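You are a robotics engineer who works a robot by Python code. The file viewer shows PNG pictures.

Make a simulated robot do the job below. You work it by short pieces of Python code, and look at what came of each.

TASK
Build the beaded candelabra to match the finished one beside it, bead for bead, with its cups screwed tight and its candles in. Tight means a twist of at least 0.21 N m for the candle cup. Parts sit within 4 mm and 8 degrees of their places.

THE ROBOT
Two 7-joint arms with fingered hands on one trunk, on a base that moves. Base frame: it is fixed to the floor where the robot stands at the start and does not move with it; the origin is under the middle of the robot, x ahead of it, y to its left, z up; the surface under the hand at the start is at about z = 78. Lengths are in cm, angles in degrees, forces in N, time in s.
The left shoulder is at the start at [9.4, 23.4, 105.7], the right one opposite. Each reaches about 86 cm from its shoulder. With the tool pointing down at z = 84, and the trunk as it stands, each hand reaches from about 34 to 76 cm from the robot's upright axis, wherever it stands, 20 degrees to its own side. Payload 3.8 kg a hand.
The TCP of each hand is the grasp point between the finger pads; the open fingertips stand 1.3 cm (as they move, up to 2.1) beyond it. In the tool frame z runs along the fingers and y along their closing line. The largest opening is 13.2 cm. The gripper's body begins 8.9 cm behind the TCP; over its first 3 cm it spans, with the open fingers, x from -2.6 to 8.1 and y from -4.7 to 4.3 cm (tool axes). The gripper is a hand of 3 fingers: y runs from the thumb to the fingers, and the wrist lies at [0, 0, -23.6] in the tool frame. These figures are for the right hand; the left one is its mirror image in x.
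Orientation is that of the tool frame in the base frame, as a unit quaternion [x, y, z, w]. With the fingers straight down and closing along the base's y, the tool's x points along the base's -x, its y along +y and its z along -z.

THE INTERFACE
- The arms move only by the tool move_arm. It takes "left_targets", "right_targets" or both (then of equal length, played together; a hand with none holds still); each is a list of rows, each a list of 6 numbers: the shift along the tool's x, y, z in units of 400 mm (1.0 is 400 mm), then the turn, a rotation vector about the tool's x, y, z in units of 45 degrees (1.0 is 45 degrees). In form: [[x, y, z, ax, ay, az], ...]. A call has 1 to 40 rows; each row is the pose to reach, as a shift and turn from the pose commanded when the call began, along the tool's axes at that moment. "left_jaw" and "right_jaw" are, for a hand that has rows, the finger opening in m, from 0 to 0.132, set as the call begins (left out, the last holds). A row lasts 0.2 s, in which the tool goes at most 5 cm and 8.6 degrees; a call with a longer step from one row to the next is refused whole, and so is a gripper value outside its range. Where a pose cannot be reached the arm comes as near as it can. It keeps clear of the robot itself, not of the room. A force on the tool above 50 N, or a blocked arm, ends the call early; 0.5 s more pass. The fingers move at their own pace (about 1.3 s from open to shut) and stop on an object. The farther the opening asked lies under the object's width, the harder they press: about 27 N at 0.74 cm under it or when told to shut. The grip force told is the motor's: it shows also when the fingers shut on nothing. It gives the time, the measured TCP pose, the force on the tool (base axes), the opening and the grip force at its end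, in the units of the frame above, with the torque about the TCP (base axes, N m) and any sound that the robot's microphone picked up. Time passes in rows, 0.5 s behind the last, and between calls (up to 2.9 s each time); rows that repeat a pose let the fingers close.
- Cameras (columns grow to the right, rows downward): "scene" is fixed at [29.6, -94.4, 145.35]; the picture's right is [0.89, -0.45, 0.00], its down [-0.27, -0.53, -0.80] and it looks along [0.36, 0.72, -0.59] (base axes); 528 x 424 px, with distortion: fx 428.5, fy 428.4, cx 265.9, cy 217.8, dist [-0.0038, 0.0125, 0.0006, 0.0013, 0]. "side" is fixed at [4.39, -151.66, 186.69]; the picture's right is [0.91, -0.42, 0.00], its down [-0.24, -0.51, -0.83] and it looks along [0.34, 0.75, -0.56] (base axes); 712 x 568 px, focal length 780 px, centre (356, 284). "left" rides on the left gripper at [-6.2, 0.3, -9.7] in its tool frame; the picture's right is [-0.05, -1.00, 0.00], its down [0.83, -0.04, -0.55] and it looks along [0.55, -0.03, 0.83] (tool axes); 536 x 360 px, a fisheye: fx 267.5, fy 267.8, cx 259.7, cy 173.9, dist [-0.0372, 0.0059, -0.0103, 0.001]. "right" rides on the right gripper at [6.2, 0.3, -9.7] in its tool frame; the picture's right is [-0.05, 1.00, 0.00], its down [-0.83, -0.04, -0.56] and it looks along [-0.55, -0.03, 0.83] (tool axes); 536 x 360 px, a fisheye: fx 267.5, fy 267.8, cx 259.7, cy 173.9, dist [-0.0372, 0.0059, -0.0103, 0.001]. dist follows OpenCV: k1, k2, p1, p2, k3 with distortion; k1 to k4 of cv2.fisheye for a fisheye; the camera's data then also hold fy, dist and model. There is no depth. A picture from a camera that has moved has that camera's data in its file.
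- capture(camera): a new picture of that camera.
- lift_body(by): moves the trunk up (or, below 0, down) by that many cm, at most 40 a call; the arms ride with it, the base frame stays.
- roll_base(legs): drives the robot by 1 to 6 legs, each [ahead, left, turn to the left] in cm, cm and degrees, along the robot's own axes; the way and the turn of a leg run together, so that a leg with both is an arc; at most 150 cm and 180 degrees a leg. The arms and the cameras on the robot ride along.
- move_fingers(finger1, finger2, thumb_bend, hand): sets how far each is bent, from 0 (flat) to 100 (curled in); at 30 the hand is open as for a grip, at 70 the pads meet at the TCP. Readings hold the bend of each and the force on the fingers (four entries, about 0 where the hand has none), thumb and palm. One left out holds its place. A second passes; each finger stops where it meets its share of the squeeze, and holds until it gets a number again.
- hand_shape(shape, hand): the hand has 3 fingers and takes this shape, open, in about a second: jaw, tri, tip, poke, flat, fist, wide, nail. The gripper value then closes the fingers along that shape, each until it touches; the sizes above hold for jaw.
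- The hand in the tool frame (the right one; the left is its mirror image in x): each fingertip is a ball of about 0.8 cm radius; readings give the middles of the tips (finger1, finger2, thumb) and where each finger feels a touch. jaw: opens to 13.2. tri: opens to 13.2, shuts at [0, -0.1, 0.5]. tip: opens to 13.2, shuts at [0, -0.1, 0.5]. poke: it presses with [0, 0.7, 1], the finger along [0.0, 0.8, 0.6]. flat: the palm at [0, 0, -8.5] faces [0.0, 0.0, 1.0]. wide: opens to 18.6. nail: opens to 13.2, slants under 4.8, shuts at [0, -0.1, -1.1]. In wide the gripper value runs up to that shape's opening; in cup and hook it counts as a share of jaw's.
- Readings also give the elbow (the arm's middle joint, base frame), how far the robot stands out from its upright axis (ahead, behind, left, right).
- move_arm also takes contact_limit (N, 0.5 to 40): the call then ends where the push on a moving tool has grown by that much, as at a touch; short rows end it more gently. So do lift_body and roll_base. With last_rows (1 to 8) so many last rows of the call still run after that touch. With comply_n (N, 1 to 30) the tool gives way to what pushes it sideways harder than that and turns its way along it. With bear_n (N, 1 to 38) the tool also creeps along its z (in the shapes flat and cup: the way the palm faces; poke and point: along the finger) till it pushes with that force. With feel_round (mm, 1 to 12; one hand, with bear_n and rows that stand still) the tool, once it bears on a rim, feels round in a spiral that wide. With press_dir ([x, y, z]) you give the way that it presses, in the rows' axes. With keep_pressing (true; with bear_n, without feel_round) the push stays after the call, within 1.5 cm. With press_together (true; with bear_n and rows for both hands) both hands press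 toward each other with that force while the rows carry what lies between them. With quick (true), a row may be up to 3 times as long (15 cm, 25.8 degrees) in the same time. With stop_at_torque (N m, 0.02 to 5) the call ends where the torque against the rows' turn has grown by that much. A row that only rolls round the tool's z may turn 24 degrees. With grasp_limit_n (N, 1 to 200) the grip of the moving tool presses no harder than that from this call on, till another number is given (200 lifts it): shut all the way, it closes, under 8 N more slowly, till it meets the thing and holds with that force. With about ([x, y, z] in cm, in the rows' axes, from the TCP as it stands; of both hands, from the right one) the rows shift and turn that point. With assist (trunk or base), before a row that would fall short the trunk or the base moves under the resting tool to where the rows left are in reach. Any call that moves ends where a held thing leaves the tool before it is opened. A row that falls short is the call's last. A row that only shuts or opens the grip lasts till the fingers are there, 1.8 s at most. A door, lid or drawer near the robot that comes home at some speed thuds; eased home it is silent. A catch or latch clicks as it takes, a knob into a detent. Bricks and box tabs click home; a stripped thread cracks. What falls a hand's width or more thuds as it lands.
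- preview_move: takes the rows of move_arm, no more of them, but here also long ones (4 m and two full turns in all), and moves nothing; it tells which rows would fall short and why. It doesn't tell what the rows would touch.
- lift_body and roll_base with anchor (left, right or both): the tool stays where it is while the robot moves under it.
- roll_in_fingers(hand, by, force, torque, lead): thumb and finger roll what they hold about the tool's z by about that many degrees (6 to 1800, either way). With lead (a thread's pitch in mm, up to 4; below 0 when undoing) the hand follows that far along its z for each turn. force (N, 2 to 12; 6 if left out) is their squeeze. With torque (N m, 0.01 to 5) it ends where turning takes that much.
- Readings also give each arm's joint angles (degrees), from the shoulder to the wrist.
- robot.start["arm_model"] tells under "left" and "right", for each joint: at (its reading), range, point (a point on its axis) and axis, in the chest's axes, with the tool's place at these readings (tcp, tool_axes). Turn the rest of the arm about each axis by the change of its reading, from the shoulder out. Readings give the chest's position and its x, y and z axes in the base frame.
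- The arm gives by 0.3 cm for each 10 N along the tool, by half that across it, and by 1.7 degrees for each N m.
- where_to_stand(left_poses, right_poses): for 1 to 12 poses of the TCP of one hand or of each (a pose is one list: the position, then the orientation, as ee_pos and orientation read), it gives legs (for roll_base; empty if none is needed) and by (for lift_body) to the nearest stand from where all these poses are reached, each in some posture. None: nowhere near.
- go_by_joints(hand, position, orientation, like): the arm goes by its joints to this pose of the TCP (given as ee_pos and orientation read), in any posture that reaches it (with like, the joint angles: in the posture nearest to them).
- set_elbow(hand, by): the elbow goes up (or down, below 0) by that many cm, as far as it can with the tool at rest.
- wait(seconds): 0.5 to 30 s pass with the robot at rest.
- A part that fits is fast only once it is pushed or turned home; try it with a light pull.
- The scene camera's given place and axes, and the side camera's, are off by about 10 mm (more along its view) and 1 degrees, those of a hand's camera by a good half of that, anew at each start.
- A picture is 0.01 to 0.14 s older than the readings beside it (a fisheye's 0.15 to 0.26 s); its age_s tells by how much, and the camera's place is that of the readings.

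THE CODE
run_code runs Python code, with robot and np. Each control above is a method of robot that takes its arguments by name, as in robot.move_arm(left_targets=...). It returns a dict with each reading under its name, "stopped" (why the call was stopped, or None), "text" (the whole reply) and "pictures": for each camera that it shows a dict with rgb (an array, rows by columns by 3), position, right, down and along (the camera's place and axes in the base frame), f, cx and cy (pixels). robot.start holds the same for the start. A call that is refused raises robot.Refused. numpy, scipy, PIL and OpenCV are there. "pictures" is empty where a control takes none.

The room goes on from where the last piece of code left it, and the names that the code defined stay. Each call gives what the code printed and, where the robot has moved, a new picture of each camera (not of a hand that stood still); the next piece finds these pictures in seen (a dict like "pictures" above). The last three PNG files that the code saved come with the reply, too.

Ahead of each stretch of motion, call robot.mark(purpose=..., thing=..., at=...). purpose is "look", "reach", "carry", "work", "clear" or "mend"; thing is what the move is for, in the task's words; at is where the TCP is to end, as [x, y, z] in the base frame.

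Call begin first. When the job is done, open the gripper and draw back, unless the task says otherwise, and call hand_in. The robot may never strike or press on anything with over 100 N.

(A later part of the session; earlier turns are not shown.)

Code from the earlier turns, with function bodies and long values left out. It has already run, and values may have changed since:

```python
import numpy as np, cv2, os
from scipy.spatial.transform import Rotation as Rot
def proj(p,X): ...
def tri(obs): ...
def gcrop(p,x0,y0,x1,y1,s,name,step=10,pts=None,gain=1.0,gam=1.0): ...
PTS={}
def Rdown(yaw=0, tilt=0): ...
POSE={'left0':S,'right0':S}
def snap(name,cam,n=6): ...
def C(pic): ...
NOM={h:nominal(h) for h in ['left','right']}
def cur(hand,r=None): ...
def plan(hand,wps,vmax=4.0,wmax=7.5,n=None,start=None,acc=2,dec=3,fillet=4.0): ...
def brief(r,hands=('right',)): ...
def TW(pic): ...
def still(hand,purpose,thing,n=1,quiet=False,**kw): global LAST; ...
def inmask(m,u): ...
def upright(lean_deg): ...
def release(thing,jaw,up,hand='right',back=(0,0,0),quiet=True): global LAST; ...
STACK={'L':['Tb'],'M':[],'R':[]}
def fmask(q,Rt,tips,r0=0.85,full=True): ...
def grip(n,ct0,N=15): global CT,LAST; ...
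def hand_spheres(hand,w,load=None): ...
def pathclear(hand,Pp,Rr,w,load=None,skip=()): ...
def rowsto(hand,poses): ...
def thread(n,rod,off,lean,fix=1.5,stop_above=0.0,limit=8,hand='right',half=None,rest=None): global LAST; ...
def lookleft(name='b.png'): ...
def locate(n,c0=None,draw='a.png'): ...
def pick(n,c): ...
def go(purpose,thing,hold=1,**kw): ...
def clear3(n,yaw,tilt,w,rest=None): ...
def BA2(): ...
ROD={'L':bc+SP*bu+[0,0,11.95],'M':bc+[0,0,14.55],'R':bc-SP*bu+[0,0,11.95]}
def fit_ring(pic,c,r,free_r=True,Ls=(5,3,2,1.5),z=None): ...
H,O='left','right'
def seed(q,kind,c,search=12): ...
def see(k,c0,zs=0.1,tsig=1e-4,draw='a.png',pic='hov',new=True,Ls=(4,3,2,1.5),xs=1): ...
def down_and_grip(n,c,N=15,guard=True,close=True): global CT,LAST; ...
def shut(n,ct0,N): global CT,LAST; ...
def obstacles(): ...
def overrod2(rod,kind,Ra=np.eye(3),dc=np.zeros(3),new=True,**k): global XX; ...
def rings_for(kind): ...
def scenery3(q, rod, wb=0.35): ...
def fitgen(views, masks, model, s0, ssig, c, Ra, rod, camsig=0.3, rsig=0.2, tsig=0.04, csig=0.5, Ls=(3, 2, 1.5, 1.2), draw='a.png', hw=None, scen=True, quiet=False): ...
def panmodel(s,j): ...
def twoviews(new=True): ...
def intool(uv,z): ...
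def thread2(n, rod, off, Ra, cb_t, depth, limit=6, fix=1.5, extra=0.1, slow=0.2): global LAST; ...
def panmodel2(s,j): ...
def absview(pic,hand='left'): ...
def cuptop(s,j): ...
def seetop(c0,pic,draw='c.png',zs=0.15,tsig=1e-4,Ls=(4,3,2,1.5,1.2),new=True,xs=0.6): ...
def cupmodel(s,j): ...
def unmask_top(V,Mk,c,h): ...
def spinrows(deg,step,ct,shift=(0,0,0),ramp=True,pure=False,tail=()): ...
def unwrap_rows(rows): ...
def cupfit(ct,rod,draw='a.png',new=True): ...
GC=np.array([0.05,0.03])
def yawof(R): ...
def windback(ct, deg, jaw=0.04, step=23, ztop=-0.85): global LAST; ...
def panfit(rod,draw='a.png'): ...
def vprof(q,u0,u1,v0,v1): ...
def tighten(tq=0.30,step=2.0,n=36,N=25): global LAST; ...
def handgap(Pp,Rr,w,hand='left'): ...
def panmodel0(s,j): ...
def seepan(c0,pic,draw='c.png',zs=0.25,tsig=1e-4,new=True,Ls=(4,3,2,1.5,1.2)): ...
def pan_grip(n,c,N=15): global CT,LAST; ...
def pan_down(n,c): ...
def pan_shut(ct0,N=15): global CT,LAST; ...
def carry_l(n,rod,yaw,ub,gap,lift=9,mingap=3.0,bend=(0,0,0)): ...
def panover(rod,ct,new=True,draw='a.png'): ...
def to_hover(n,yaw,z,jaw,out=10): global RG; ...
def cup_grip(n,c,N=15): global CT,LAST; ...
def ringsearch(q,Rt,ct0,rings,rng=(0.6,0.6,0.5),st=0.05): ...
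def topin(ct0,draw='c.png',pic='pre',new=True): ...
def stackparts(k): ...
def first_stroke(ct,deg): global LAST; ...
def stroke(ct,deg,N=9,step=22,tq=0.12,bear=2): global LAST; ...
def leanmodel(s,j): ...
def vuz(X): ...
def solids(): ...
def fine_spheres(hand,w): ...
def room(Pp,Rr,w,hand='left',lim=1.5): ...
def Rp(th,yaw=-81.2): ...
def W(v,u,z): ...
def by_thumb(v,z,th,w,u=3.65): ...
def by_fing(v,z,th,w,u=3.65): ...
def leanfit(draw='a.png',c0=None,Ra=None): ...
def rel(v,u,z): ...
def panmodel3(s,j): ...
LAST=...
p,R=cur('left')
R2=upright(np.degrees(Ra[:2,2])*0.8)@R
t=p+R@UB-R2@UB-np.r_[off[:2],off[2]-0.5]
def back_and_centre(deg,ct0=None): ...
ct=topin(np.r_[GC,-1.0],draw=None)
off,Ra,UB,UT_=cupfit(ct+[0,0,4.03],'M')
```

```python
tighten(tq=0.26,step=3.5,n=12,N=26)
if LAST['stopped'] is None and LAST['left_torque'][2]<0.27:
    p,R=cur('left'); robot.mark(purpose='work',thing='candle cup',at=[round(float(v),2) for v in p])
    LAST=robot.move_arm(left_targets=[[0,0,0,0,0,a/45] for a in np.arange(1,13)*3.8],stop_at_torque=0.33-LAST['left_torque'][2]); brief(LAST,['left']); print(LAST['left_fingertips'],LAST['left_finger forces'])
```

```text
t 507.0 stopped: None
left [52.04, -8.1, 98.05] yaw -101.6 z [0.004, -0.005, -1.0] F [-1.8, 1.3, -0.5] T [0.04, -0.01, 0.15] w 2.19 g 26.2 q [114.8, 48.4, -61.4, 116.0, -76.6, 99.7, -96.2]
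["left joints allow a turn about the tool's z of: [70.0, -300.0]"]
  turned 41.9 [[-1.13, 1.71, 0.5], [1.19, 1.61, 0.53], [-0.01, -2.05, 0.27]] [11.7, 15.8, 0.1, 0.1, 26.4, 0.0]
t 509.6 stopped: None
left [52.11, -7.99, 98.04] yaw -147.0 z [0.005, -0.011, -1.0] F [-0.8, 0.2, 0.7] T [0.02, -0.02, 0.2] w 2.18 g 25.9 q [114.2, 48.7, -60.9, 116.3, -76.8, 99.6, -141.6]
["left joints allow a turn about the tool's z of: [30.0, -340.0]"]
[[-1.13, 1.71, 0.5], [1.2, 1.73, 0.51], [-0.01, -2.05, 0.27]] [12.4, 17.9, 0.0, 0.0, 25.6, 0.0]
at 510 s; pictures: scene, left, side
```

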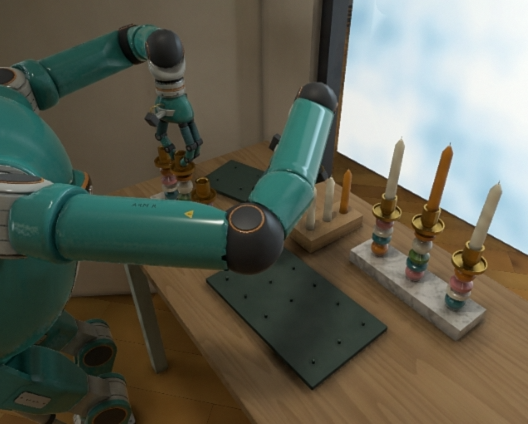

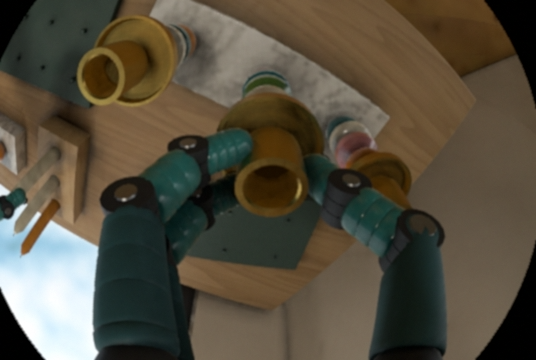

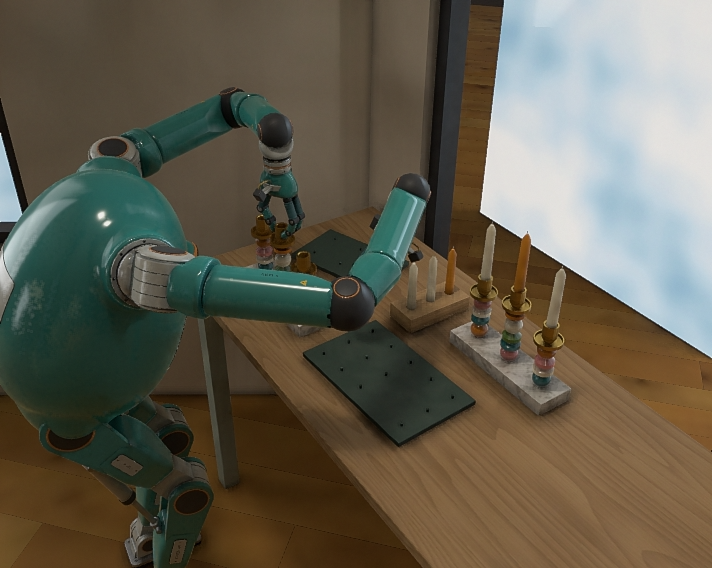

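```python
ct=back_and_centre(105)
def tighten2(ct,tq,step,n,N=26):
    global LAST
    p,R=cur(H); y0=yawof(R); sh=R@np.r_[ct[:2]-GC,0]; c=p+R@np.r_[ct[:2],0]
    poses=[(p+sh,R)]*3+[(c-R2@np.r_[GC,0],R2) for i in range(n) for R2 in [R@Rot.from_rotvec([0,0,np.radians(step*(i+1))]).as_matrix()]]
    robot.mark(purpose='work',thing='candle cup',at=[round(float(v),2) for v in p])
    LAST=robot.move_arm(**{H+'_targets':rowsto(H,poses),H+'_jaw':0.0},grasp_limit_n=N,stop_at_torque=tq); brief(LAST,[H])
    print('  turned %.1f'%((y0-yawof(cur(H)[1])+180)%360-180),LAST[H+'_fingertips'],LAST[H+'_finger forces'])
tighten2(ct,0.36,5.0,16)
```

```text
cup top in tool [ 0.05  0.   -0.98]
t 512.3 stopped: None
left [52.16, -8.23, 98.02] yaw -42.5 z [-0.002, 0.001, -1.0] F [0.2, 0.1, -0.2] T [0.02, -0.01, 0.0] w 4.04 g 0.0 q [122.0, 51.0, -69.7, 115.6, -72.6, 93.4, -39.0]
["left joints allow a turn about the tool's z of: [130.0, -220.0]"]
  cup top in tool [ 0.06 -0.12 -0.85]
t 518.2 stopped: stopped in row 19 (left hand): the torque grew by the amount asked; the commanded pose is now the measured one
left [52.13, -8.07, 98.07] yaw -115.7 z [0.006, 0.002, -1.0] F [-0.2, 2.5, 0.0] T [-0.03, -0.01, 0.0] w 2.33 g 26.2 q [117.0, 49.3, -63.5, 116.0, -75.4, 98.3, -110.5]
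["left joints allow a turn about the tool's z of: [60.0, -310.0]", 'stopped in row 19 (left hand): the torque grew by the amount asked; the commanded pose is now the measured one']
  turned 73.2 [[-1.24, 1.79, 0.53], [1.22, 1.62, 0.42], [0.05, -2.0, 0.31]] [17.7, 17.1, 0.0, 0.0, 25.5, 0.0]
at 518 s; pictures: scene, left, side
```

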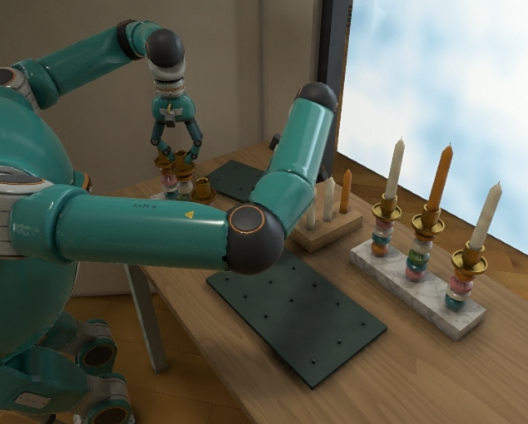

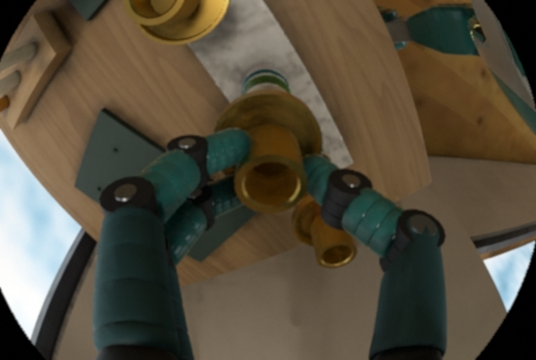

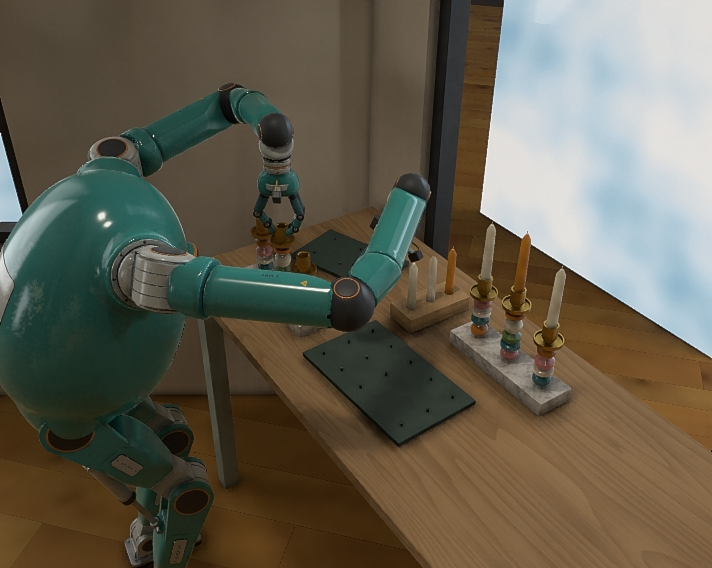

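```python
STACK['M'].append('_u3')
snap('k1','right'); snap('k2','scene'); snap('k3','side')
gcrop(C('k1'),0,0,190,130,7,'a.png',gam=0.75)
print(PTS.keys() if hasattr(PTS,'keys') else PTS)
for k in PTS:
    if str(k).startswith('c'): print(k,PTS[k])
am=robot.start['arm_model']['right']; print({k:(v if k not in('joints',) else [(j['range']) for j in v]) for k,v in am.items()} if isinstance(am,dict) else [j['range'] for j in am])
def quat(R): return [float(v) for v in Rot.from_matrix(R).as_quat()]
for nm,pos,yaw in [('c1',(76.08,-27.05,90),9),('c2',(81.4,-26.3,90),9),('c3',(86.9,-25.3,90),9),('c3up',(86.9,-25.3,95),9),('L',(50.74,1.22,110),35),('M',(52.21,-8.2,112.5),30),('R',(53.68,-17.6,110),20)]:
    for tl in (0,7,14,20):
        for sg in ((1,) if tl==0 else (1,-1)):
            R=Rdown(yaw,sg*tl)
            if R[0,2]<-0.01: continue
            r=robot.where_to_stand(right_poses=[list(map(float,pos))+quat(R)]); print(nm,sg*tl,r.get('legs'),r.get('by'))
```

```text
dict_keys(['Gc', 'Ob1', 'Ob2', 'Oc', 'Pb1', 'Pb2', 'Pc', 'Tb', 'Tc', 'Td', 'Wb', 'Wd1', 'Wd2', 'c1t', 'c2t', 'c3t', 'cup1', 'cup2', 'cup3', 'kA', 'kAb', 'kB', 'kC', 'mBL', 'mBR', 'mFL', 'mFR', 'mFRb', 'mc1', 'mc2', 'mc3', 'pan1', 'pan2', 'pan3', 'pg1', 'pg2', 'rLb', 'rLt', 'rMb', 'rMt', 'rRb', 'rRt', 't2a', 't2b', 't2c', 't2d', 'tA', 'tB', 'tC', 'tD', 'wBL', 'wBR', 'wFL', 'wFR', 'wFRb', 'Tb2'])
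c1t [ 76.08 -27.05  93.88]
c2t [ 81.44 -26.33  93.89]
c3t [ 86.94 -25.34  93.86]
cup1 [66.13  3.44 83.24]
cup2 [68.69 -1.43 83.27]
cup3 [80.13 -0.83 83.26]
{'at': [98.01, 82.53, -26.85, 127.53, 118.43, -115.17, -13.04], 'range': [[-66.0, 170.0], [-23.0, 147.0], [-147.0, 147.0], [2.0, 144.0], [-164.0, 164.0], [-115.0, 115.0], [-172.0, 172.0]], 'point': [[2.0, -17.39, 0.0], [4.02, -23.6, 2.22], [8.02, -31.84, 5.36], [18.17, -49.69, 15.16], [19.39, -42.46, 21.93], [18.82, -24.62, 31.46], [21.49, -24.62, 26.66]], 'axis': [[0.0, -0.9553, 0.2955], [0.1394, -0.2926, -0.946], [0.4131, -0.851, 0.3241], [-0.8659, -0.2568, 0.4293], [-0.0279, 0.8817, 0.4711], [0.8515, -0.2259, 0.4733], [0.4859, 0.0001, -0.874]], 'slides': [False, False, False, False, False, False, False], 'tcp': [30.3, -24.62, 10.8], 'tool_axes': [[-0.874, 0.0002, -0.4859], [0.0002, 1.0, 0.0002], [0.4859, 0.0001, -0.874]]}
c1 0 [[0.0, 0.0, 15.0]] 0.0
c1 -7 [[0.0, 0.0, 15.0]] 0.0
c1 -14 [] 0.0
c1 -20 [] 0.0
c2 0 [[15.0, -7.5, 0.0]] 0.0
c2 -7 [[15.0, -7.5, 0.0]] 0.0
c2 -14 [[0.0, 0.0, 15.0]] 0.0
c2 -20 [[0.0, 0.0, 15.0]] 0.0
c3 0 [[15.0, -7.5, 0.0], [0.0, 0.0, 15.0]] 0.0
c3 -7 [[22.5, -15.0, 0.0]] 0.0
c3 -14 [[15.0, -7.5, 0.0]] 0.0
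c3 -20 [[15.0, -7.5, 0.0]] 0.0
c3up 0 [[15.0, -7.5, 0.0], [0.0, 0.0, 15.0]] 0.0
c3up -7 [[22.5, -15.0, 0.0]] 0.0
c3up -14 [[15.0, -7.5, 0.0]] 0.0
c3up -20 [[15.0, -7.5, 0.0]] 0.0
L 0 [[0.0, 0.0, 30.0]] 0.0
L -7 [[0.0, 0.0, 15.0]] -10.0
L -14 [[0.0, 0.0, 15.0]] -10.0
L -20 [[0.0, 0.0, 15.0]] -10.0
M 0 [[0.0, 0.0, 15.0]] -10.0
M -7 [[7.5, -7.5, 0.0]] 0.0
M -14 [] -10.0
M -20 [] -10.0
R 0 [[-7.5, 0.0, 0.0]] 0.0
R -7 [] -10.0
R -14 [] 0.0
R -20 [] 0.0
at 518 s; pictures: scene, side, a.png
```

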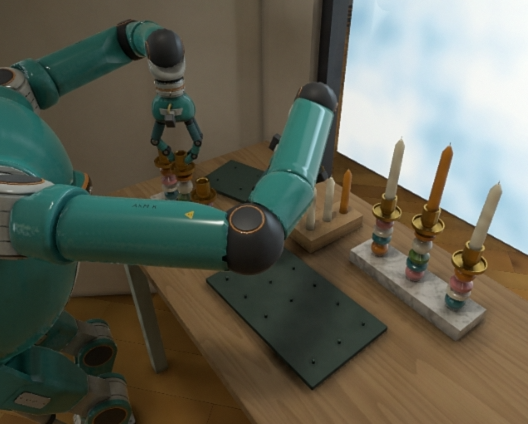

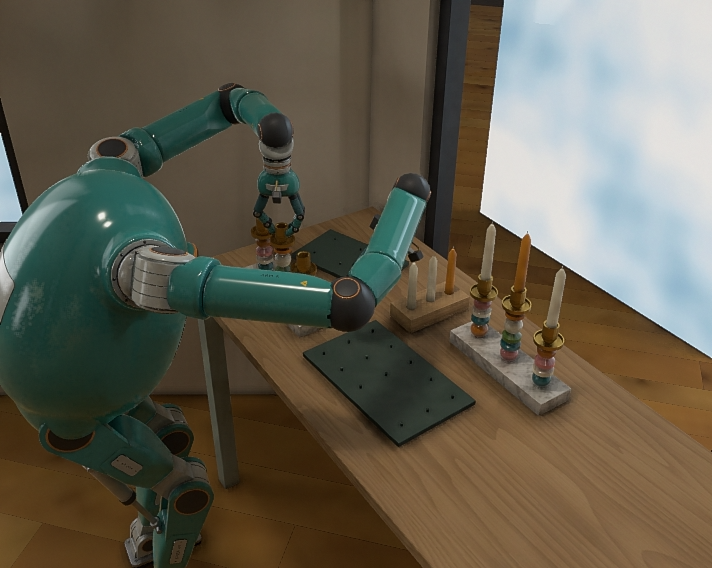

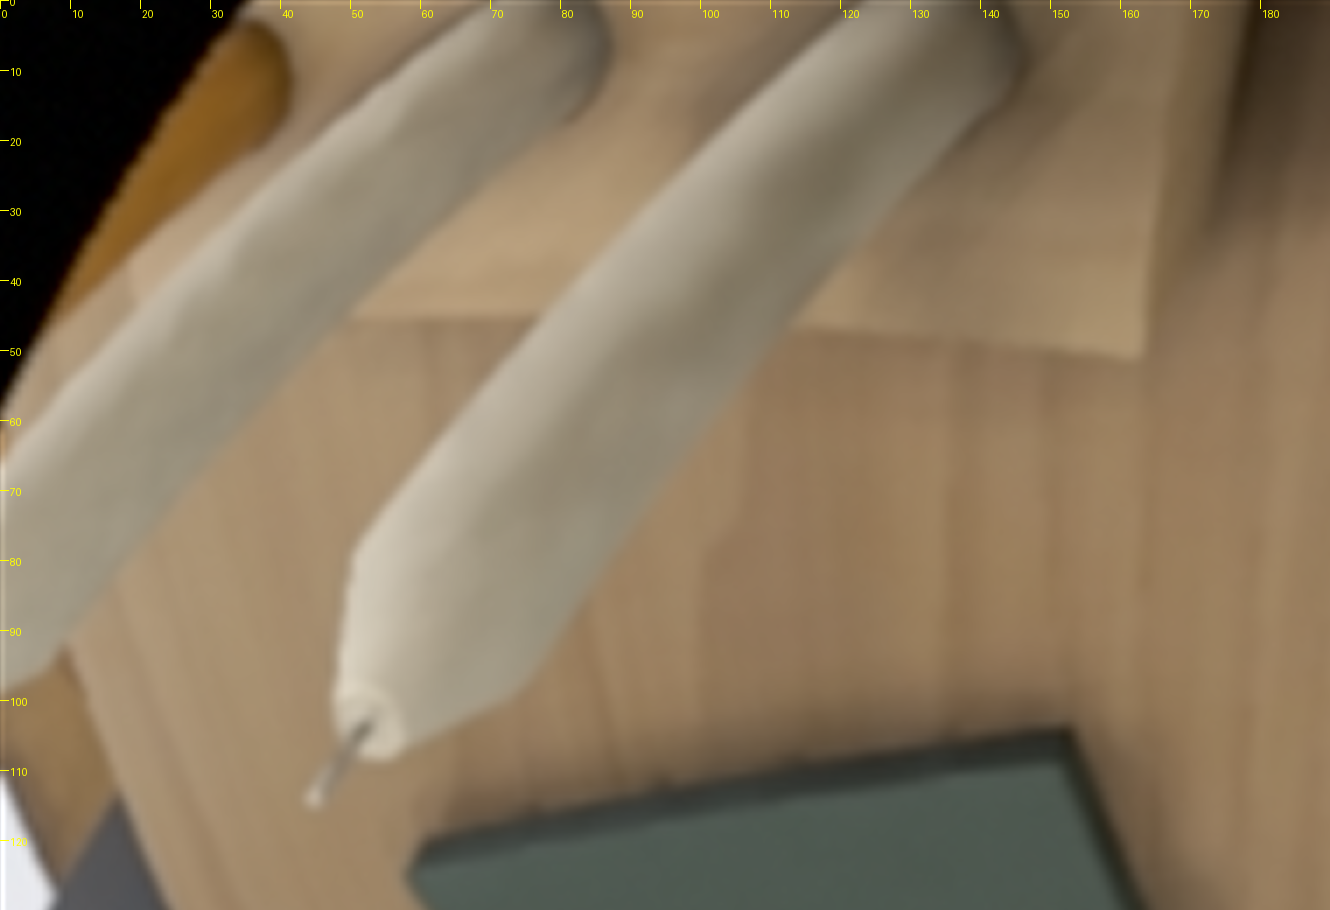

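```python
def pvw(poses,hand='right'):
    t=robot.preview_move(**{hand+'_targets':rowsto(hand,poses)})['text']; return t.split('\n')[0][:330] if 'every row' in t else ' | '.join(l for l in t.split('\n') if 'fingertips' not in l)[:420]
p,R0=cur('right'); start=[(p+[0,0,6],Rdown(80,-12))]
CP={1:np.array([76.08,-27.05]),2:np.array([81.44,-26.33]),3:np.array([86.94,-25.34])}
for i in (1,2,3):
    for tl in (0,-7,-14,-22,-30):
        R=Rdown(9,tl); print(i,tl,pvw(start+[(np.r_[CP[i],97],R),(np.r_[CP[i],90],R),(np.r_[CP[i],95],R)]))
for k,z,yaw in [('L',109,40),('M',111.5,35),('R',109,25)]:
    for tl in (0,-7,-14,-22):
        R=Rdown(yaw,tl); print(k,tl,pvw(start+[(np.r_[CP[1],97],Rdown(9,tl)),(np.r_[62,-15,z+1],R),(np.r_[ROD[k][:2],z+1],R),(np.r_[ROD[k][:2],z-4],R)]))
```

```text
1 0 every row is in reach
1 -7 every row is in reach
1 -14 every row is in reach
1 -22 every row is in reach
1 -30 every row is in reach
2 0 every row is in reach
2 -7 every row is in reach
2 -14 every row is in reach
2 -22 every row is in reach
2 -30 every row is in reach
3 0 right hand would fall short: row 2, 3, 4 (row 2: the arm is stretched; short by 4.4 cm and 14.0 degrees; no clear posture reaches the last pose from here; it does with the base 10.0 cm ahead and 0.0 to the left; it does with the tool turned by [5.0, -30.0, 0.0] degrees about the base axes; with assist the robot looks for a place from which the rows are in reach)
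3 -7 right hand would fall short: row 2, 3, 4 (row 2: the arm is stretched; short by 2.1 cm and 6.0 degrees; no clear posture reaches the last pose from here; it does with the base 10.0 cm ahead and 0.0 to the left; it does with the tool turned by [24.0, -18.0, 3.0] degrees about the base axes; with assist the robot looks for a place from which the rows are in reach)
3 -14 every row is in reach
3 -22 every row is in reach
3 -30 every row is in reach
L 0 right hand would fall short: row 4, 5 (row 4: the arm would meet the other arm; short by 17.1 cm and 0.0 degrees; the last pose is in reach with the trunk moved by -15.0 cm; with assist the robot looks for a place from which the rows are in reach)
L -7 right hand would fall short: row 4, 5 (row 4: the arm would meet the other arm; short by 17.3 cm and 0.0 degrees; the last pose is in reach with the trunk moved by -15.0 cm; with assist the robot looks for a place from which the rows are in reach)
L -14 right hand would fall short: row 4, 5 (row 4: the arm would meet the other arm; short by 17.3 cm and 0.0 degrees; the last pose is in reach with the trunk moved by -15.0 cm; with assist the robot looks for a place from which the rows are in reach)
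L -22 right hand would fall short: row 4, 5 (row 4: the arm would meet the other arm; short by 17.1 cm and 0.0 degrees; the last pose is in reach with the trunk moved by -15.0 cm; with assist the robot looks for a place from which the rows are in reach)
M 0 right hand would fall short: row 4, 5 (row 4: the arm would meet the other arm; short by 10.8 cm and 0.0 degrees; the last pose is in reach with the trunk moved by -10.0 cm; with assist the robot looks for a place from which the rows are in reach)
M -7 right hand would fall short: row 4, 5 (row 4: the arm would meet the other arm; short by 11.0 cm and 0.0 degrees; the last pose is in reach with the trunk moved by -10.0 cm; with assist the robot looks for a place from which the rows are in reach)
M -14 right hand would fall short: row 4, 5 (row 4: the arm would meet the other arm; short by 11.1 cm and 0.0 degrees; the last pose is in reach with the trunk moved by -10.0 cm; with assist the robot looks for a place from which the rows are in reach)
M -22 right hand would fall short: row 4, 5 (row 4: the arm would meet the other arm; short by 11.2 cm and 0.0 degrees; the last pose is in reach with the trunk moved by -5.0 cm; with assist the robot looks for a place from which the rows are in reach)
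R 0 right hand would fall short: row 4 (row 4: the arm would meet the other arm; short by 2.1 cm and 0.0 degrees; another posture of the arm reaches the last pose; with assist the robot looks for a place from which the rows are in reach)
R -7 right hand would fall short: row 4 (row 4: the arm would meet the other arm; short by 2.8 cm and 0.0 degrees; another posture of the arm reaches the last pose; with assist the robot looks for a place from which the rows are in reach)
R -14 right hand would fall short: row 4 (row 4: the arm would meet the other arm; short by 3.2 cm and 0.0 degrees; another posture of the arm reaches the last pose; with assist the robot looks for a place from which the rows are in reach)
R -22 every row is in reach
at 518 s; pictures: scene, side
```

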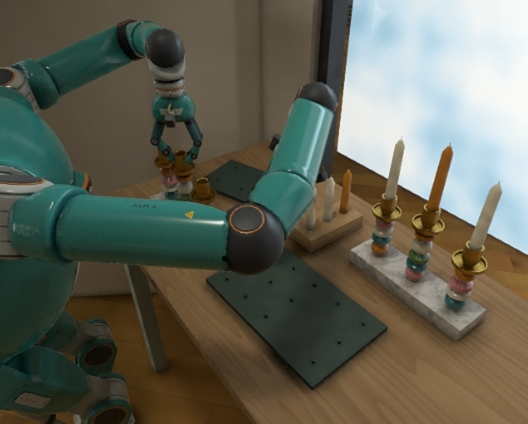

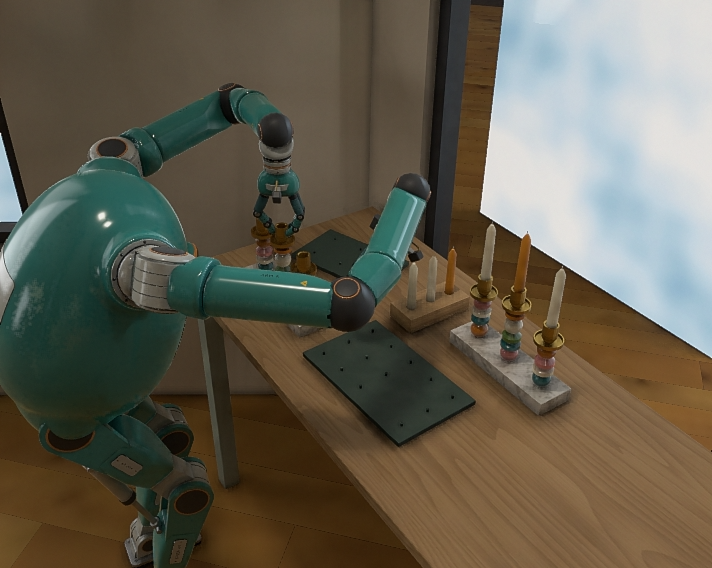

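```python
def camat(hand,p,R,like):
    Rn,cn=NOM[hand]; q=dict(like); q['position']=np.array(p,float)+R@cn; q['right'],q['down'],q['along']=Rn@R.T; return q
CUPZ={'L':96.35,'M':98.98,'R':96.35}
for pose in [((66,3,99.5),Rdown(30,24)),((65,5,98),Rdown(30,28)),((64,4,99),Rdown(28,30))]:
    q=camat('left',*pose,C('hw')); o=dict(q); o['position']=q['position']-pose[0]
    m=fmask(o,pose[1],[[-1.2,6.3,0.5],[1.2,6.3,0.5],[0,-6.3,0.45]])
    for k in 'LMR':
        u=proj(q,np.array([np.r_[ROD[k][:2],CUPZ[k]+z] for z in (0,1,4,8)])); print(k,u.round().tolist(),inmask(m,u).tolist(),round(float(np.linalg.norm(q['position']-np.r_[ROD[k][:2],CUPZ[k]])),1))
    pl,Rl=cur('left'); Lp=[(pl+[0,0,5],Rl),((60,-2,104),Rdown(-45,10)),pose]; pr,Rr0=cur('right')
    for k,z,yaw,tl in [('L',109,40,0),('R',109,25,0),('M',111.5,30,-16)]:
        R=Rdown(yaw,tl); Rp_=[(pr+[0,0,6],Rdown(80,-12)),(np.r_[CP[1],97],Rdown(9,tl)),(np.r_[CP[1],90],Rdown(9,tl)),(np.r_[CP[1],100],Rdown(9,tl)),(np.r_[62,-15,z+1],R),(np.r_[ROD[k][:2],z+1],R),(np.r_[ROD[k][:2],z-4.5],R)]
        t=robot.preview_move(left_targets=rowsto('left',[(np.array(a,float),b) for a,b in Lp+[pose]*4]),right_targets=rowsto('right',Rp_))['text']; print('   ',k,' | '.join(l for l in t.split('\n') if 'fingertips' not in l)[:400])
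```

```text
L [[190.0, 219.0], [189.0, 228.0], [185.0, 259.0], [181.0, 301.0]] [0, 0, 0, 0] 26.2
M [[278.0, 259.0], [278.0, 268.0], [278.0, 296.0], [278.0, 334.0]] [0, 0, 0, 0] 28.2
R [[345.0, 244.0], [346.0, 252.0], [348.0, 275.0], [349.0, 307.0]] [0, 0, 0, 0] 34.2
    L every row is in reach
    R every row is in reach
    M every row is in reach
L [[212.0, 225.0], [211.0, 235.0], [209.0, 267.0], [206.0, 309.0]] [0, 0, 0, 0] 25.6
M [[299.0, 261.0], [299.0, 271.0], [299.0, 298.0], [299.0, 335.0]] [0, 0, 0, 0] 28.6
R [[361.0, 244.0], [362.0, 251.0], [363.0, 274.0], [364.0, 305.0]] [0, 0, 0, 0] 35.0
    L every row is in reach
    R every row is in reach
    M every row is in reach
L [[212.0, 206.0], [212.0, 216.0], [209.0, 249.0], [206.0, 293.0]] [0, 0, 0, 0] 24.8
M [[303.0, 244.0], [304.0, 254.0], [304.0, 283.0], [303.0, 322.0]] [0, 0, 0, 0] 27.5
R [[368.0, 227.0], [369.0, 235.0], [371.0, 259.0], [372.0, 291.0]] [0, 0, 0, 0] 33.8
    L every row is in reach
    R every row is in reach
    M every row is in reach
at 518 s; pictures: scene, side
```

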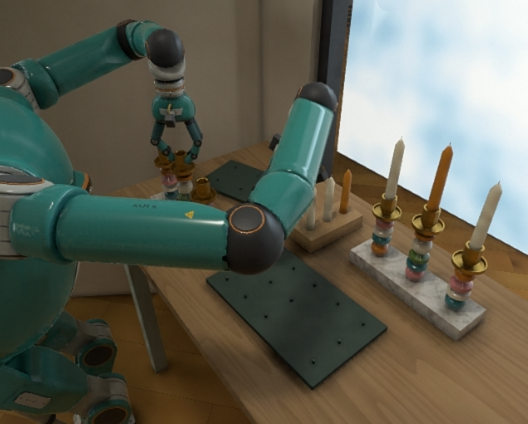

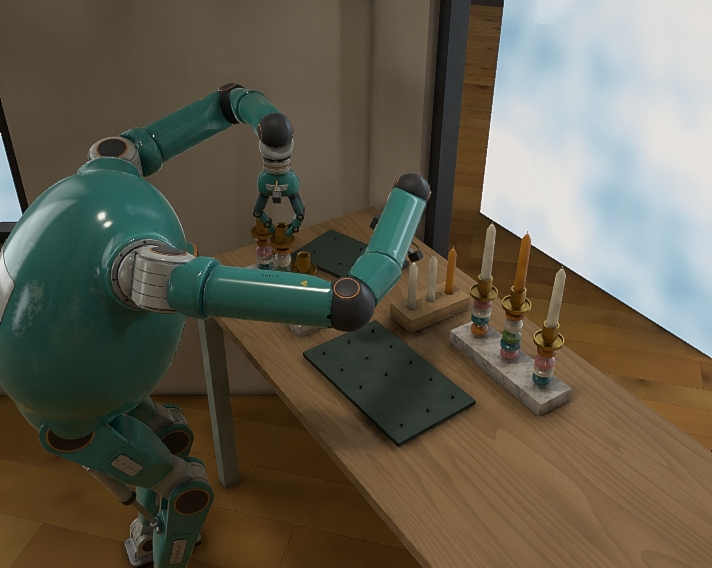

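```python
release('candle cup',0.045,3.7,hand='left')
PARK_L=(np.array([66,4.5,99.5]),Rdown(30,24))
pl,Rl=cur('left'); pr,Rr0=cur('right'); RG=Rdown(9)
wl=[(np.array([60,-2.5,103.5]),Rdown(-50,8),5.0),PARK_L]
wr=[(pr+[0.5,0,5.0],Rdown(100,-16),3.0),(np.r_[CP[1]-[3,0],100.0],Rdown(25,-2),2.5),(np.r_[CP[1],97.0],RG)]
n=max(len(plan('left',wl,4,8.2)[0]),len(plan('right',wr,4,8.2)[0]))
_,Pl,Rl_=plan('left',wl,4,8.2,n=n); _,Pr,Rr_=plan('right',wr,4,8.2,n=n)
print(n,room(Pl,Rl_,np.minimum(11,4.5+2.0*np.arange(1,n+1)),lim=2.5),pathclear('right',Pr,Rr_,11.4))
Sl=hand_spheres('left',11); Sr=hand_spheres('right',8)
print('between hands',min((np.linalg.norm((a+Sl[:,:3]@A.T)[:,None]-(b+Sr[:,:3]@B.T)[None],axis=2)-Sl[:,3][:,None]-Sr[:,3][None]).min() for a,A,b,B in zip(Pl,Rl_,Pr,Rr_)))
```

```text
t 520.2 stopped: None
left [51.96, -8.16, 101.77] yaw -115.7 z [0.003, 0.002, -1.0] F [0.2, 0.6, 0.8] T [-0.02, 0.01, -0.01] w 4.49 g 0.0 q [120.4, 49.2, -60.9, 113.2, -71.2, 101.5, -111.1]
["left joints allow a turn about the tool's z of: [60.0, -310.0]"]
21 {} {}
between hands 13.529034473853105
at 520 s; pictures: scene, left, side
```

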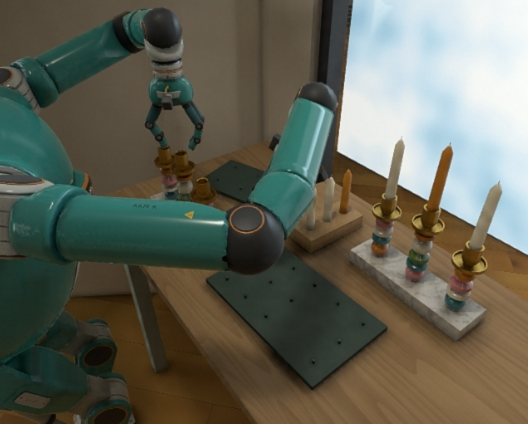

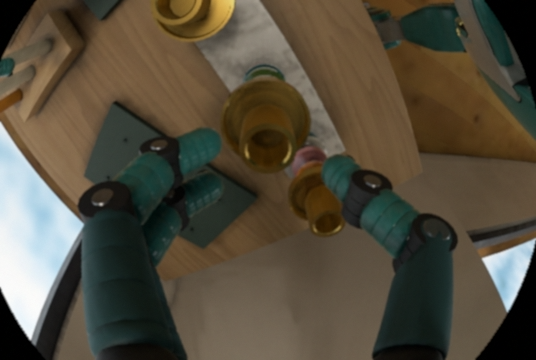

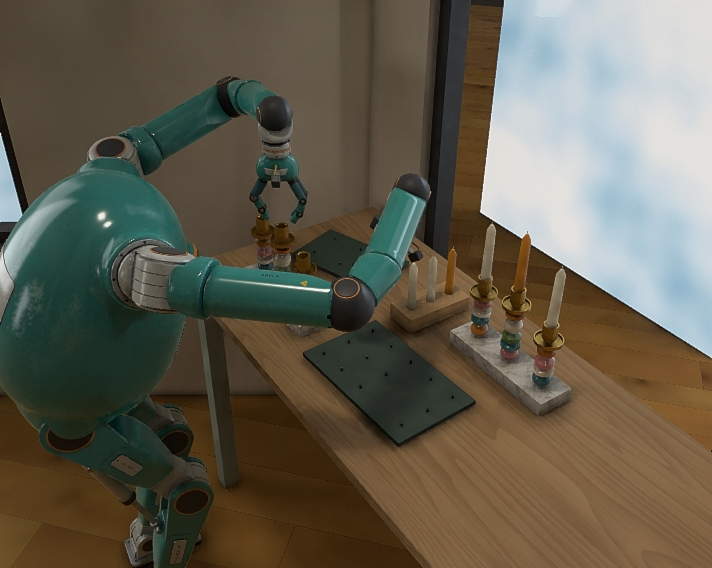

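```python
go('reach','white candle',left=wl,right=wr,left_jaw=0.11,right_jaw=0.05,wmax=8.2)
H,O='right','left'
snap('hov','right'); gcrop(C('hov'),190,50,340,230,6,'a.png',gam=0.8)
```

```text
t 525.1 stopped: None
right [76.26, -27.11, 97.15] yaw 8.9 z [0.002, 0.0, -1.0] F [0.6, 0.4, -0.7] T [-0.06, 0.02, -0.02] w 4.97 g 0.1 q [114.0, 45.4, -65.8, 61.0, 90.6, -101.6, -58.2]
left [66.08, 4.62, 99.52] yaw 30.3 z [-0.352, -0.205, -0.913] F [0.3, -0.7, -0.6] T [0.03, -0.02, 0.03] w 10.92 g 0.0 q [121.5, 58.9, -84.8, 70.8, -52.3, 100.8, -18.5]
["left joints allow a turn about the tool's z of: [160.0, -210.0]", "right joints allow a turn about the tool's z of: [230.0, -110.0]"]
  right rows 21 err [ 0.18 -0.06  0.15]
  left rows 21 err [0.08 0.12 0.02]
at 525 s; pictures: scene, right, left, side, a.png
```

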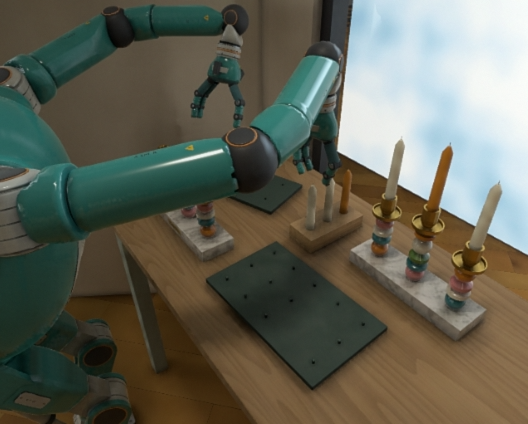

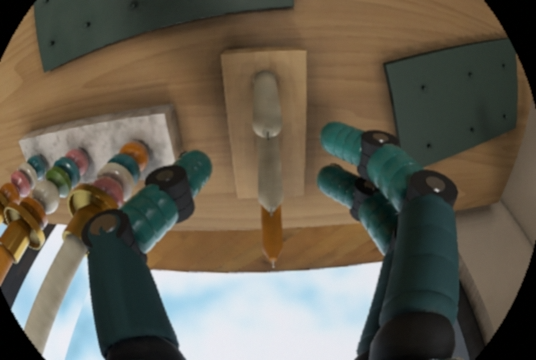

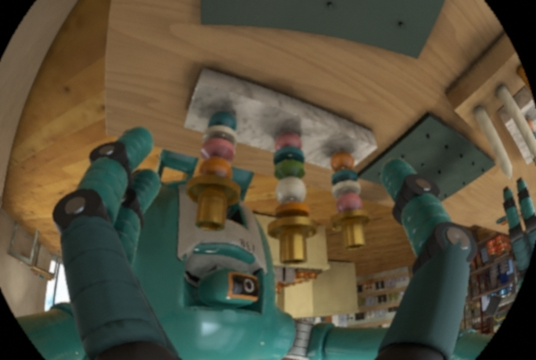

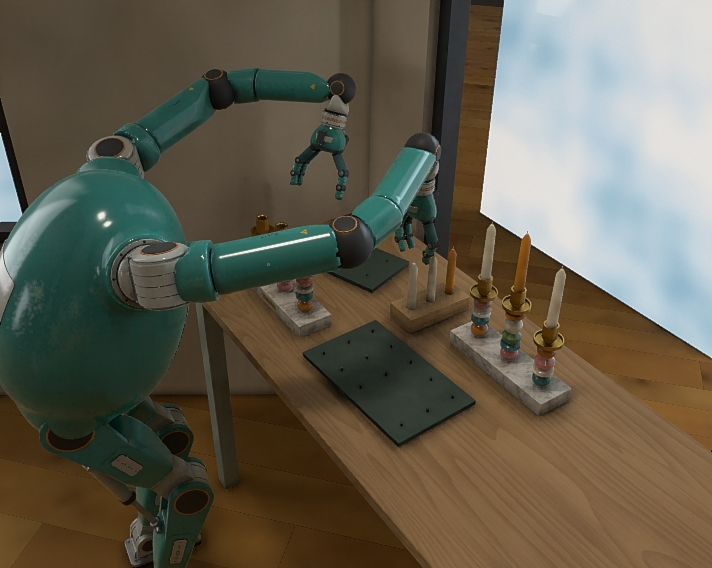

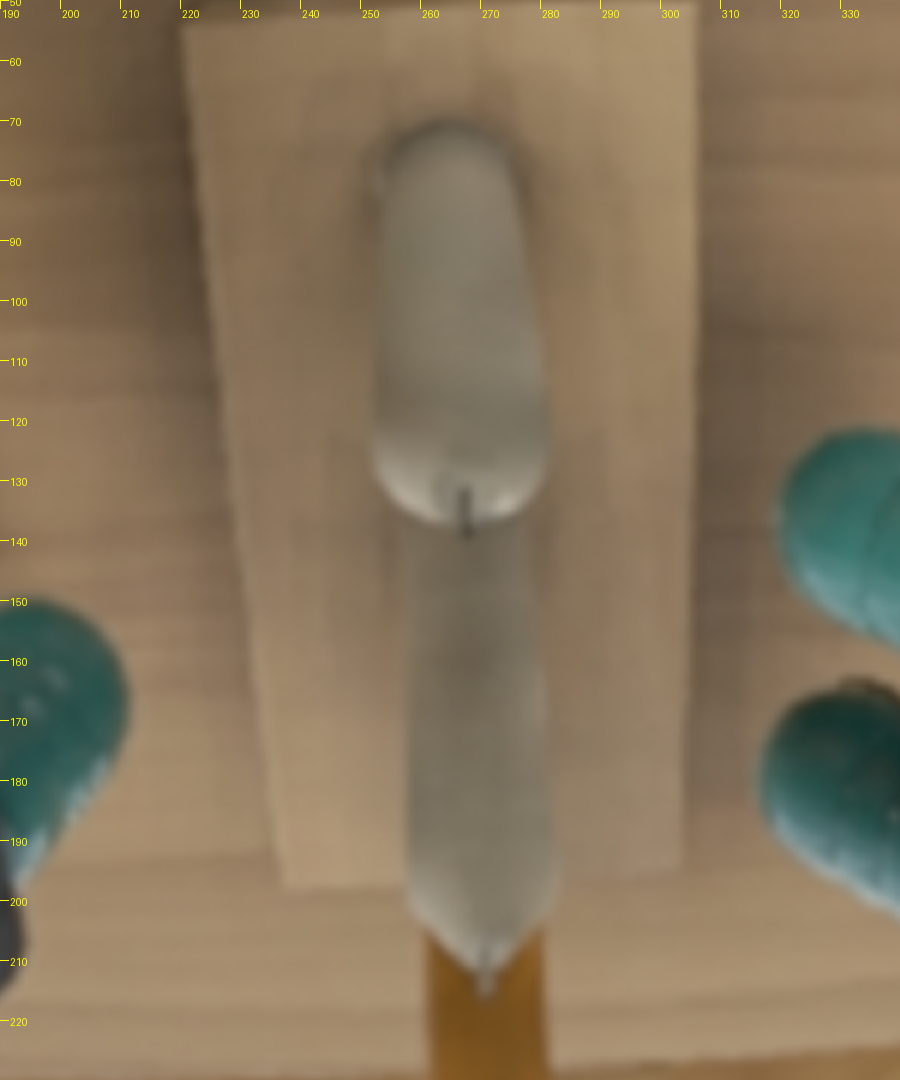

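```python
def tri1(obs):
    c=tri(obs); return np.array(c[0] if isinstance(c,tuple) else c,float).ravel()[:3]
qh,mh=absview('hov','right'); qk,mk=absview('k1','right')
tb=tri1([(qh,np.array([267.5,131.0])),(qk,np.array([52.6,103.5]))]); tw=tri1([(qh,np.array([267.8,139.0])),(qk,np.array([44.8,114.0]))]); print(tb,tw,proj(qh,tb),proj(qk,tb))
def candmodel(s,j):
    r0,r1,h1,r2,L=s   # origin: top of the wax; r2 is the radius 12 cm down
    return np.array([(r0,0),(r1,-h1),(r2,-L)]),[],(lambda B,u:1.0*(B[:,2]>-L+0.4))
ck,Rk,x,KS=fitgen([qh,qk],[mh,mk],candmodel,[0.33,0.9,1.5,1.08,12.0],[0.08,0.1,0.3,0.1,1e-4],tb,np.eye(3),None,camsig=[1e-4,0.2],tsig=0.03,Ls=(4,3,2,1.5,1.2),draw='a.png',scen=False,hw=1.3)
print('tip from TCP',ck-cur('right')[0])
```

```text
[ 75.79 -26.96  93.97] [ 75.9  -26.94  94.66] [[268.3  128.71]] [[ 50.16 103.33]]
  fit: [ 76.01 -26.99  93.98] lean [-0.07 -0.14] cams [[-0.0, 0.0, 0.0], [0.34, -0.02, -0.01]] shape [ 0.29  0.89  1.2   1.03 12.  ] res 0.09
tip from TCP [-0.25  0.12 -3.17]
at 525 s; pictures: a.png
```

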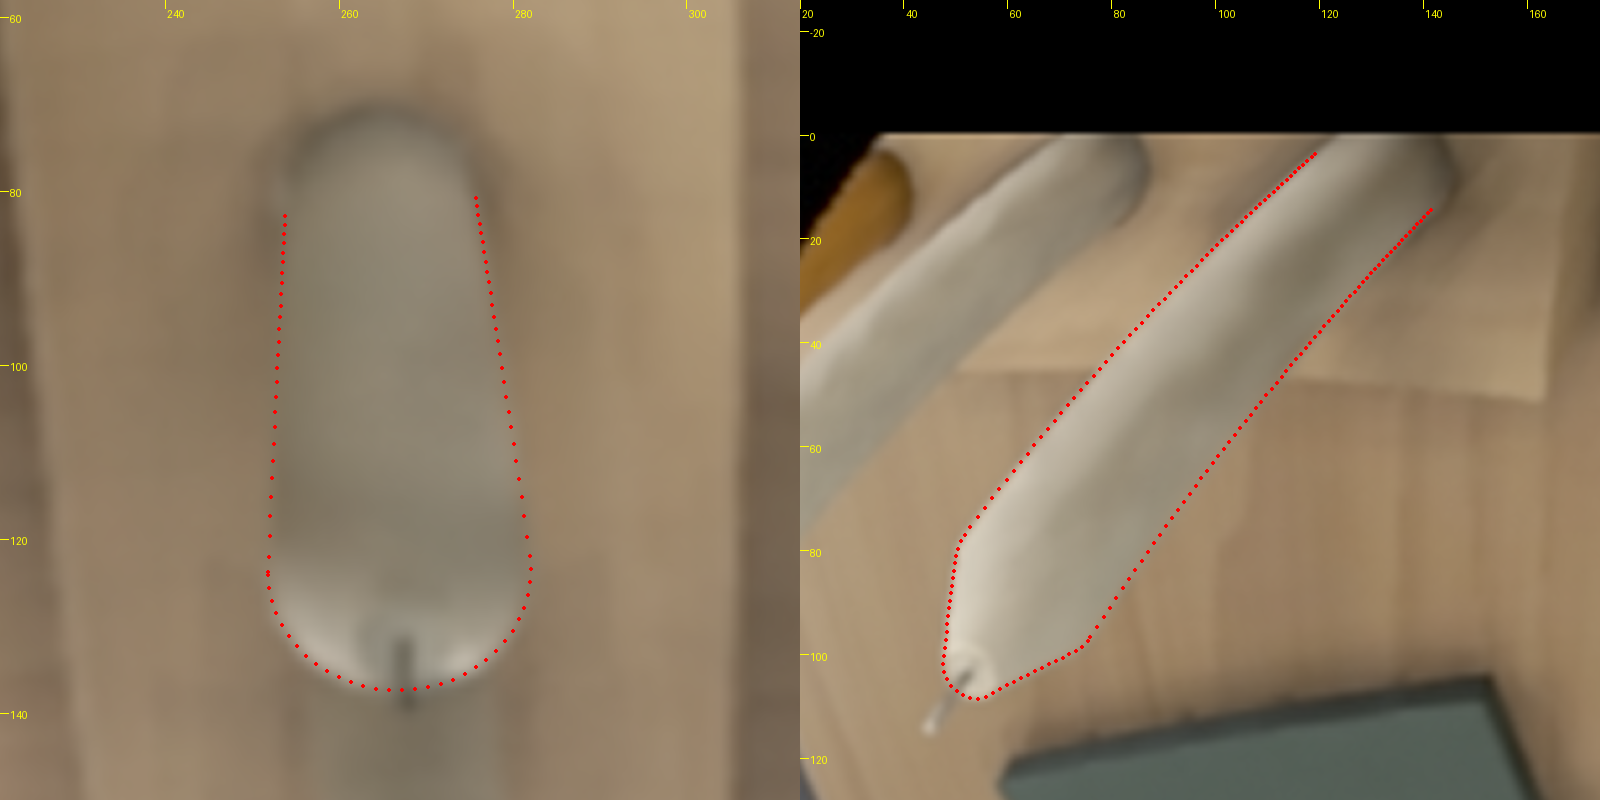

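```python
KT=np.array([0.0,0.2,-5.0])
def seecand(c0,pic,Ra=np.eye(3),new=True,draw='c.png',tsig=0.02,zs=0.15,Ls=(6,4,3,2,1.5,1.2),L=12.0):
    if new: snap(pic,'right')
    q,Rt=TW(pic); m=fmask(q,Rt,POSE[pic]['right_fingertips'],0.75)
    s=np.array(KS); s[3]=KS[1]+(KS[3]-KS[1])*(L-KS[2])/(12-KS[2]); s[4]=L
    c,Ra,x,s=fitgen([q],[m],candmodel,s,[1e-4]*5,c0,Ra,None,camsig=1e-4,tsig=tsig,csig=np.array([0.5,0.5,zs]),Ls=Ls,draw=draw,scen=False,hw=1.2)
    return c,Ra,Rt
def cand_grip(name,c,N=12):
    # c: the candle's top from the TCP (base axes); the shaft is gripped 5.5 cm under it
    global LAST,KTOP,KRA
    p,R=cur('right'); d=c-[0,0,5.5]-RG@[0,0.2,0.5]
    go('reach',name,right=[(p+[d[0],d[1],-1.2],None,1.0),(p+d,RG)],vmax=2.2,acc=1,dec=2)
    c2,Ra,Rt=seecand(RG@[0,0.2,0.5]+[0,0,5.5],'pre'); g=Rt.T@(c2-5.5*Ra[:,2]); print('  grip point in tool',g)
    if np.any(np.abs(g-[0,0.2,0.5])>[0.3,0.4,0.6]): print('OFF CENTRE'); return False
    still('right','reach',name,n=2,right_jaw=0.0,grasp_limit_n=N)
    if LAST['right_finger forces'][4]<N*0.4: LAST=robot.wait(seconds=0.5); print('waited',LAST['right_finger forces'],LAST['right_fingertips'])
    c3,Ra,Rt=seecand(c2,'post',Ra=Ra,draw='b.png',tsig=0.04); KTOP=Rt.T@c3; KRA=Rt.T@Ra; print('  held: top',KTOP,'axis',KRA[:,2],LAST['right_touch']); return True
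cand_grip('white candle',ck-cur('right')[0])
```

```text
t 526.7 stopped: None
right [76.02, -27.21, 88.81] yaw 8.9 z [0.002, 0.0, -1.0] F [-0.2, -0.1, -0.5] T [-0.02, 0.0, 0.02] w 4.97 g 0.1 q [105.7, 45.3, -66.3, 65.4, 86.8, -94.7, -56.6]
["right joints allow a turn about the tool's z of: [230.0, -110.0]"]
  right rows 6 err [-0.02 -0.02 -0.17]
  fit: [-0.09  0.34  4.76] lean [-0.28 -0.1 ] cams [[0.0, -0.0, 0.0]] shape [ 0.29  0.89  1.2   1.03 12.  ] res 0.16
  grip point in tool [0.01 0.35 0.74]
t 529.0 stopped: None
right [76.01, -27.2, 88.84] yaw 8.9 z [0.002, 0.0, -1.0] F [-0.6, -0.1, 0.0] T [-0.01, -0.01, 0.0] w 0.95 g 8.8 q [105.7, 45.4, -66.3, 65.4, 86.8, -94.7, -56.6]
["right joints allow a turn about the tool's z of: [230.0, -110.0]"]
  tips [[1.25, 1.4, 0.63], [-1.18, 1.41, 0.45], [-0.03, -1.27, 0.35]] ff [4.7, 3.3, 0.0, 0.0, 7.8, 0.0]
  fit: [0.09 0.42 4.97] lean [0.6  0.58] cams [[-0.0, -0.0, -0.0]] shape [ 0.29  0.89  1.2   1.03 12.  ] res 0.21
  held: top [-0.17  0.4  -4.97] axis [-0.01  0.01 -1.  ] [[0.68, 0.97, 0.58], [-0.68, 0.98, 0.49], [-0.13, -0.58, 0.33]]
at 529 s; pictures: scene, right, side, c.png, b.png
```

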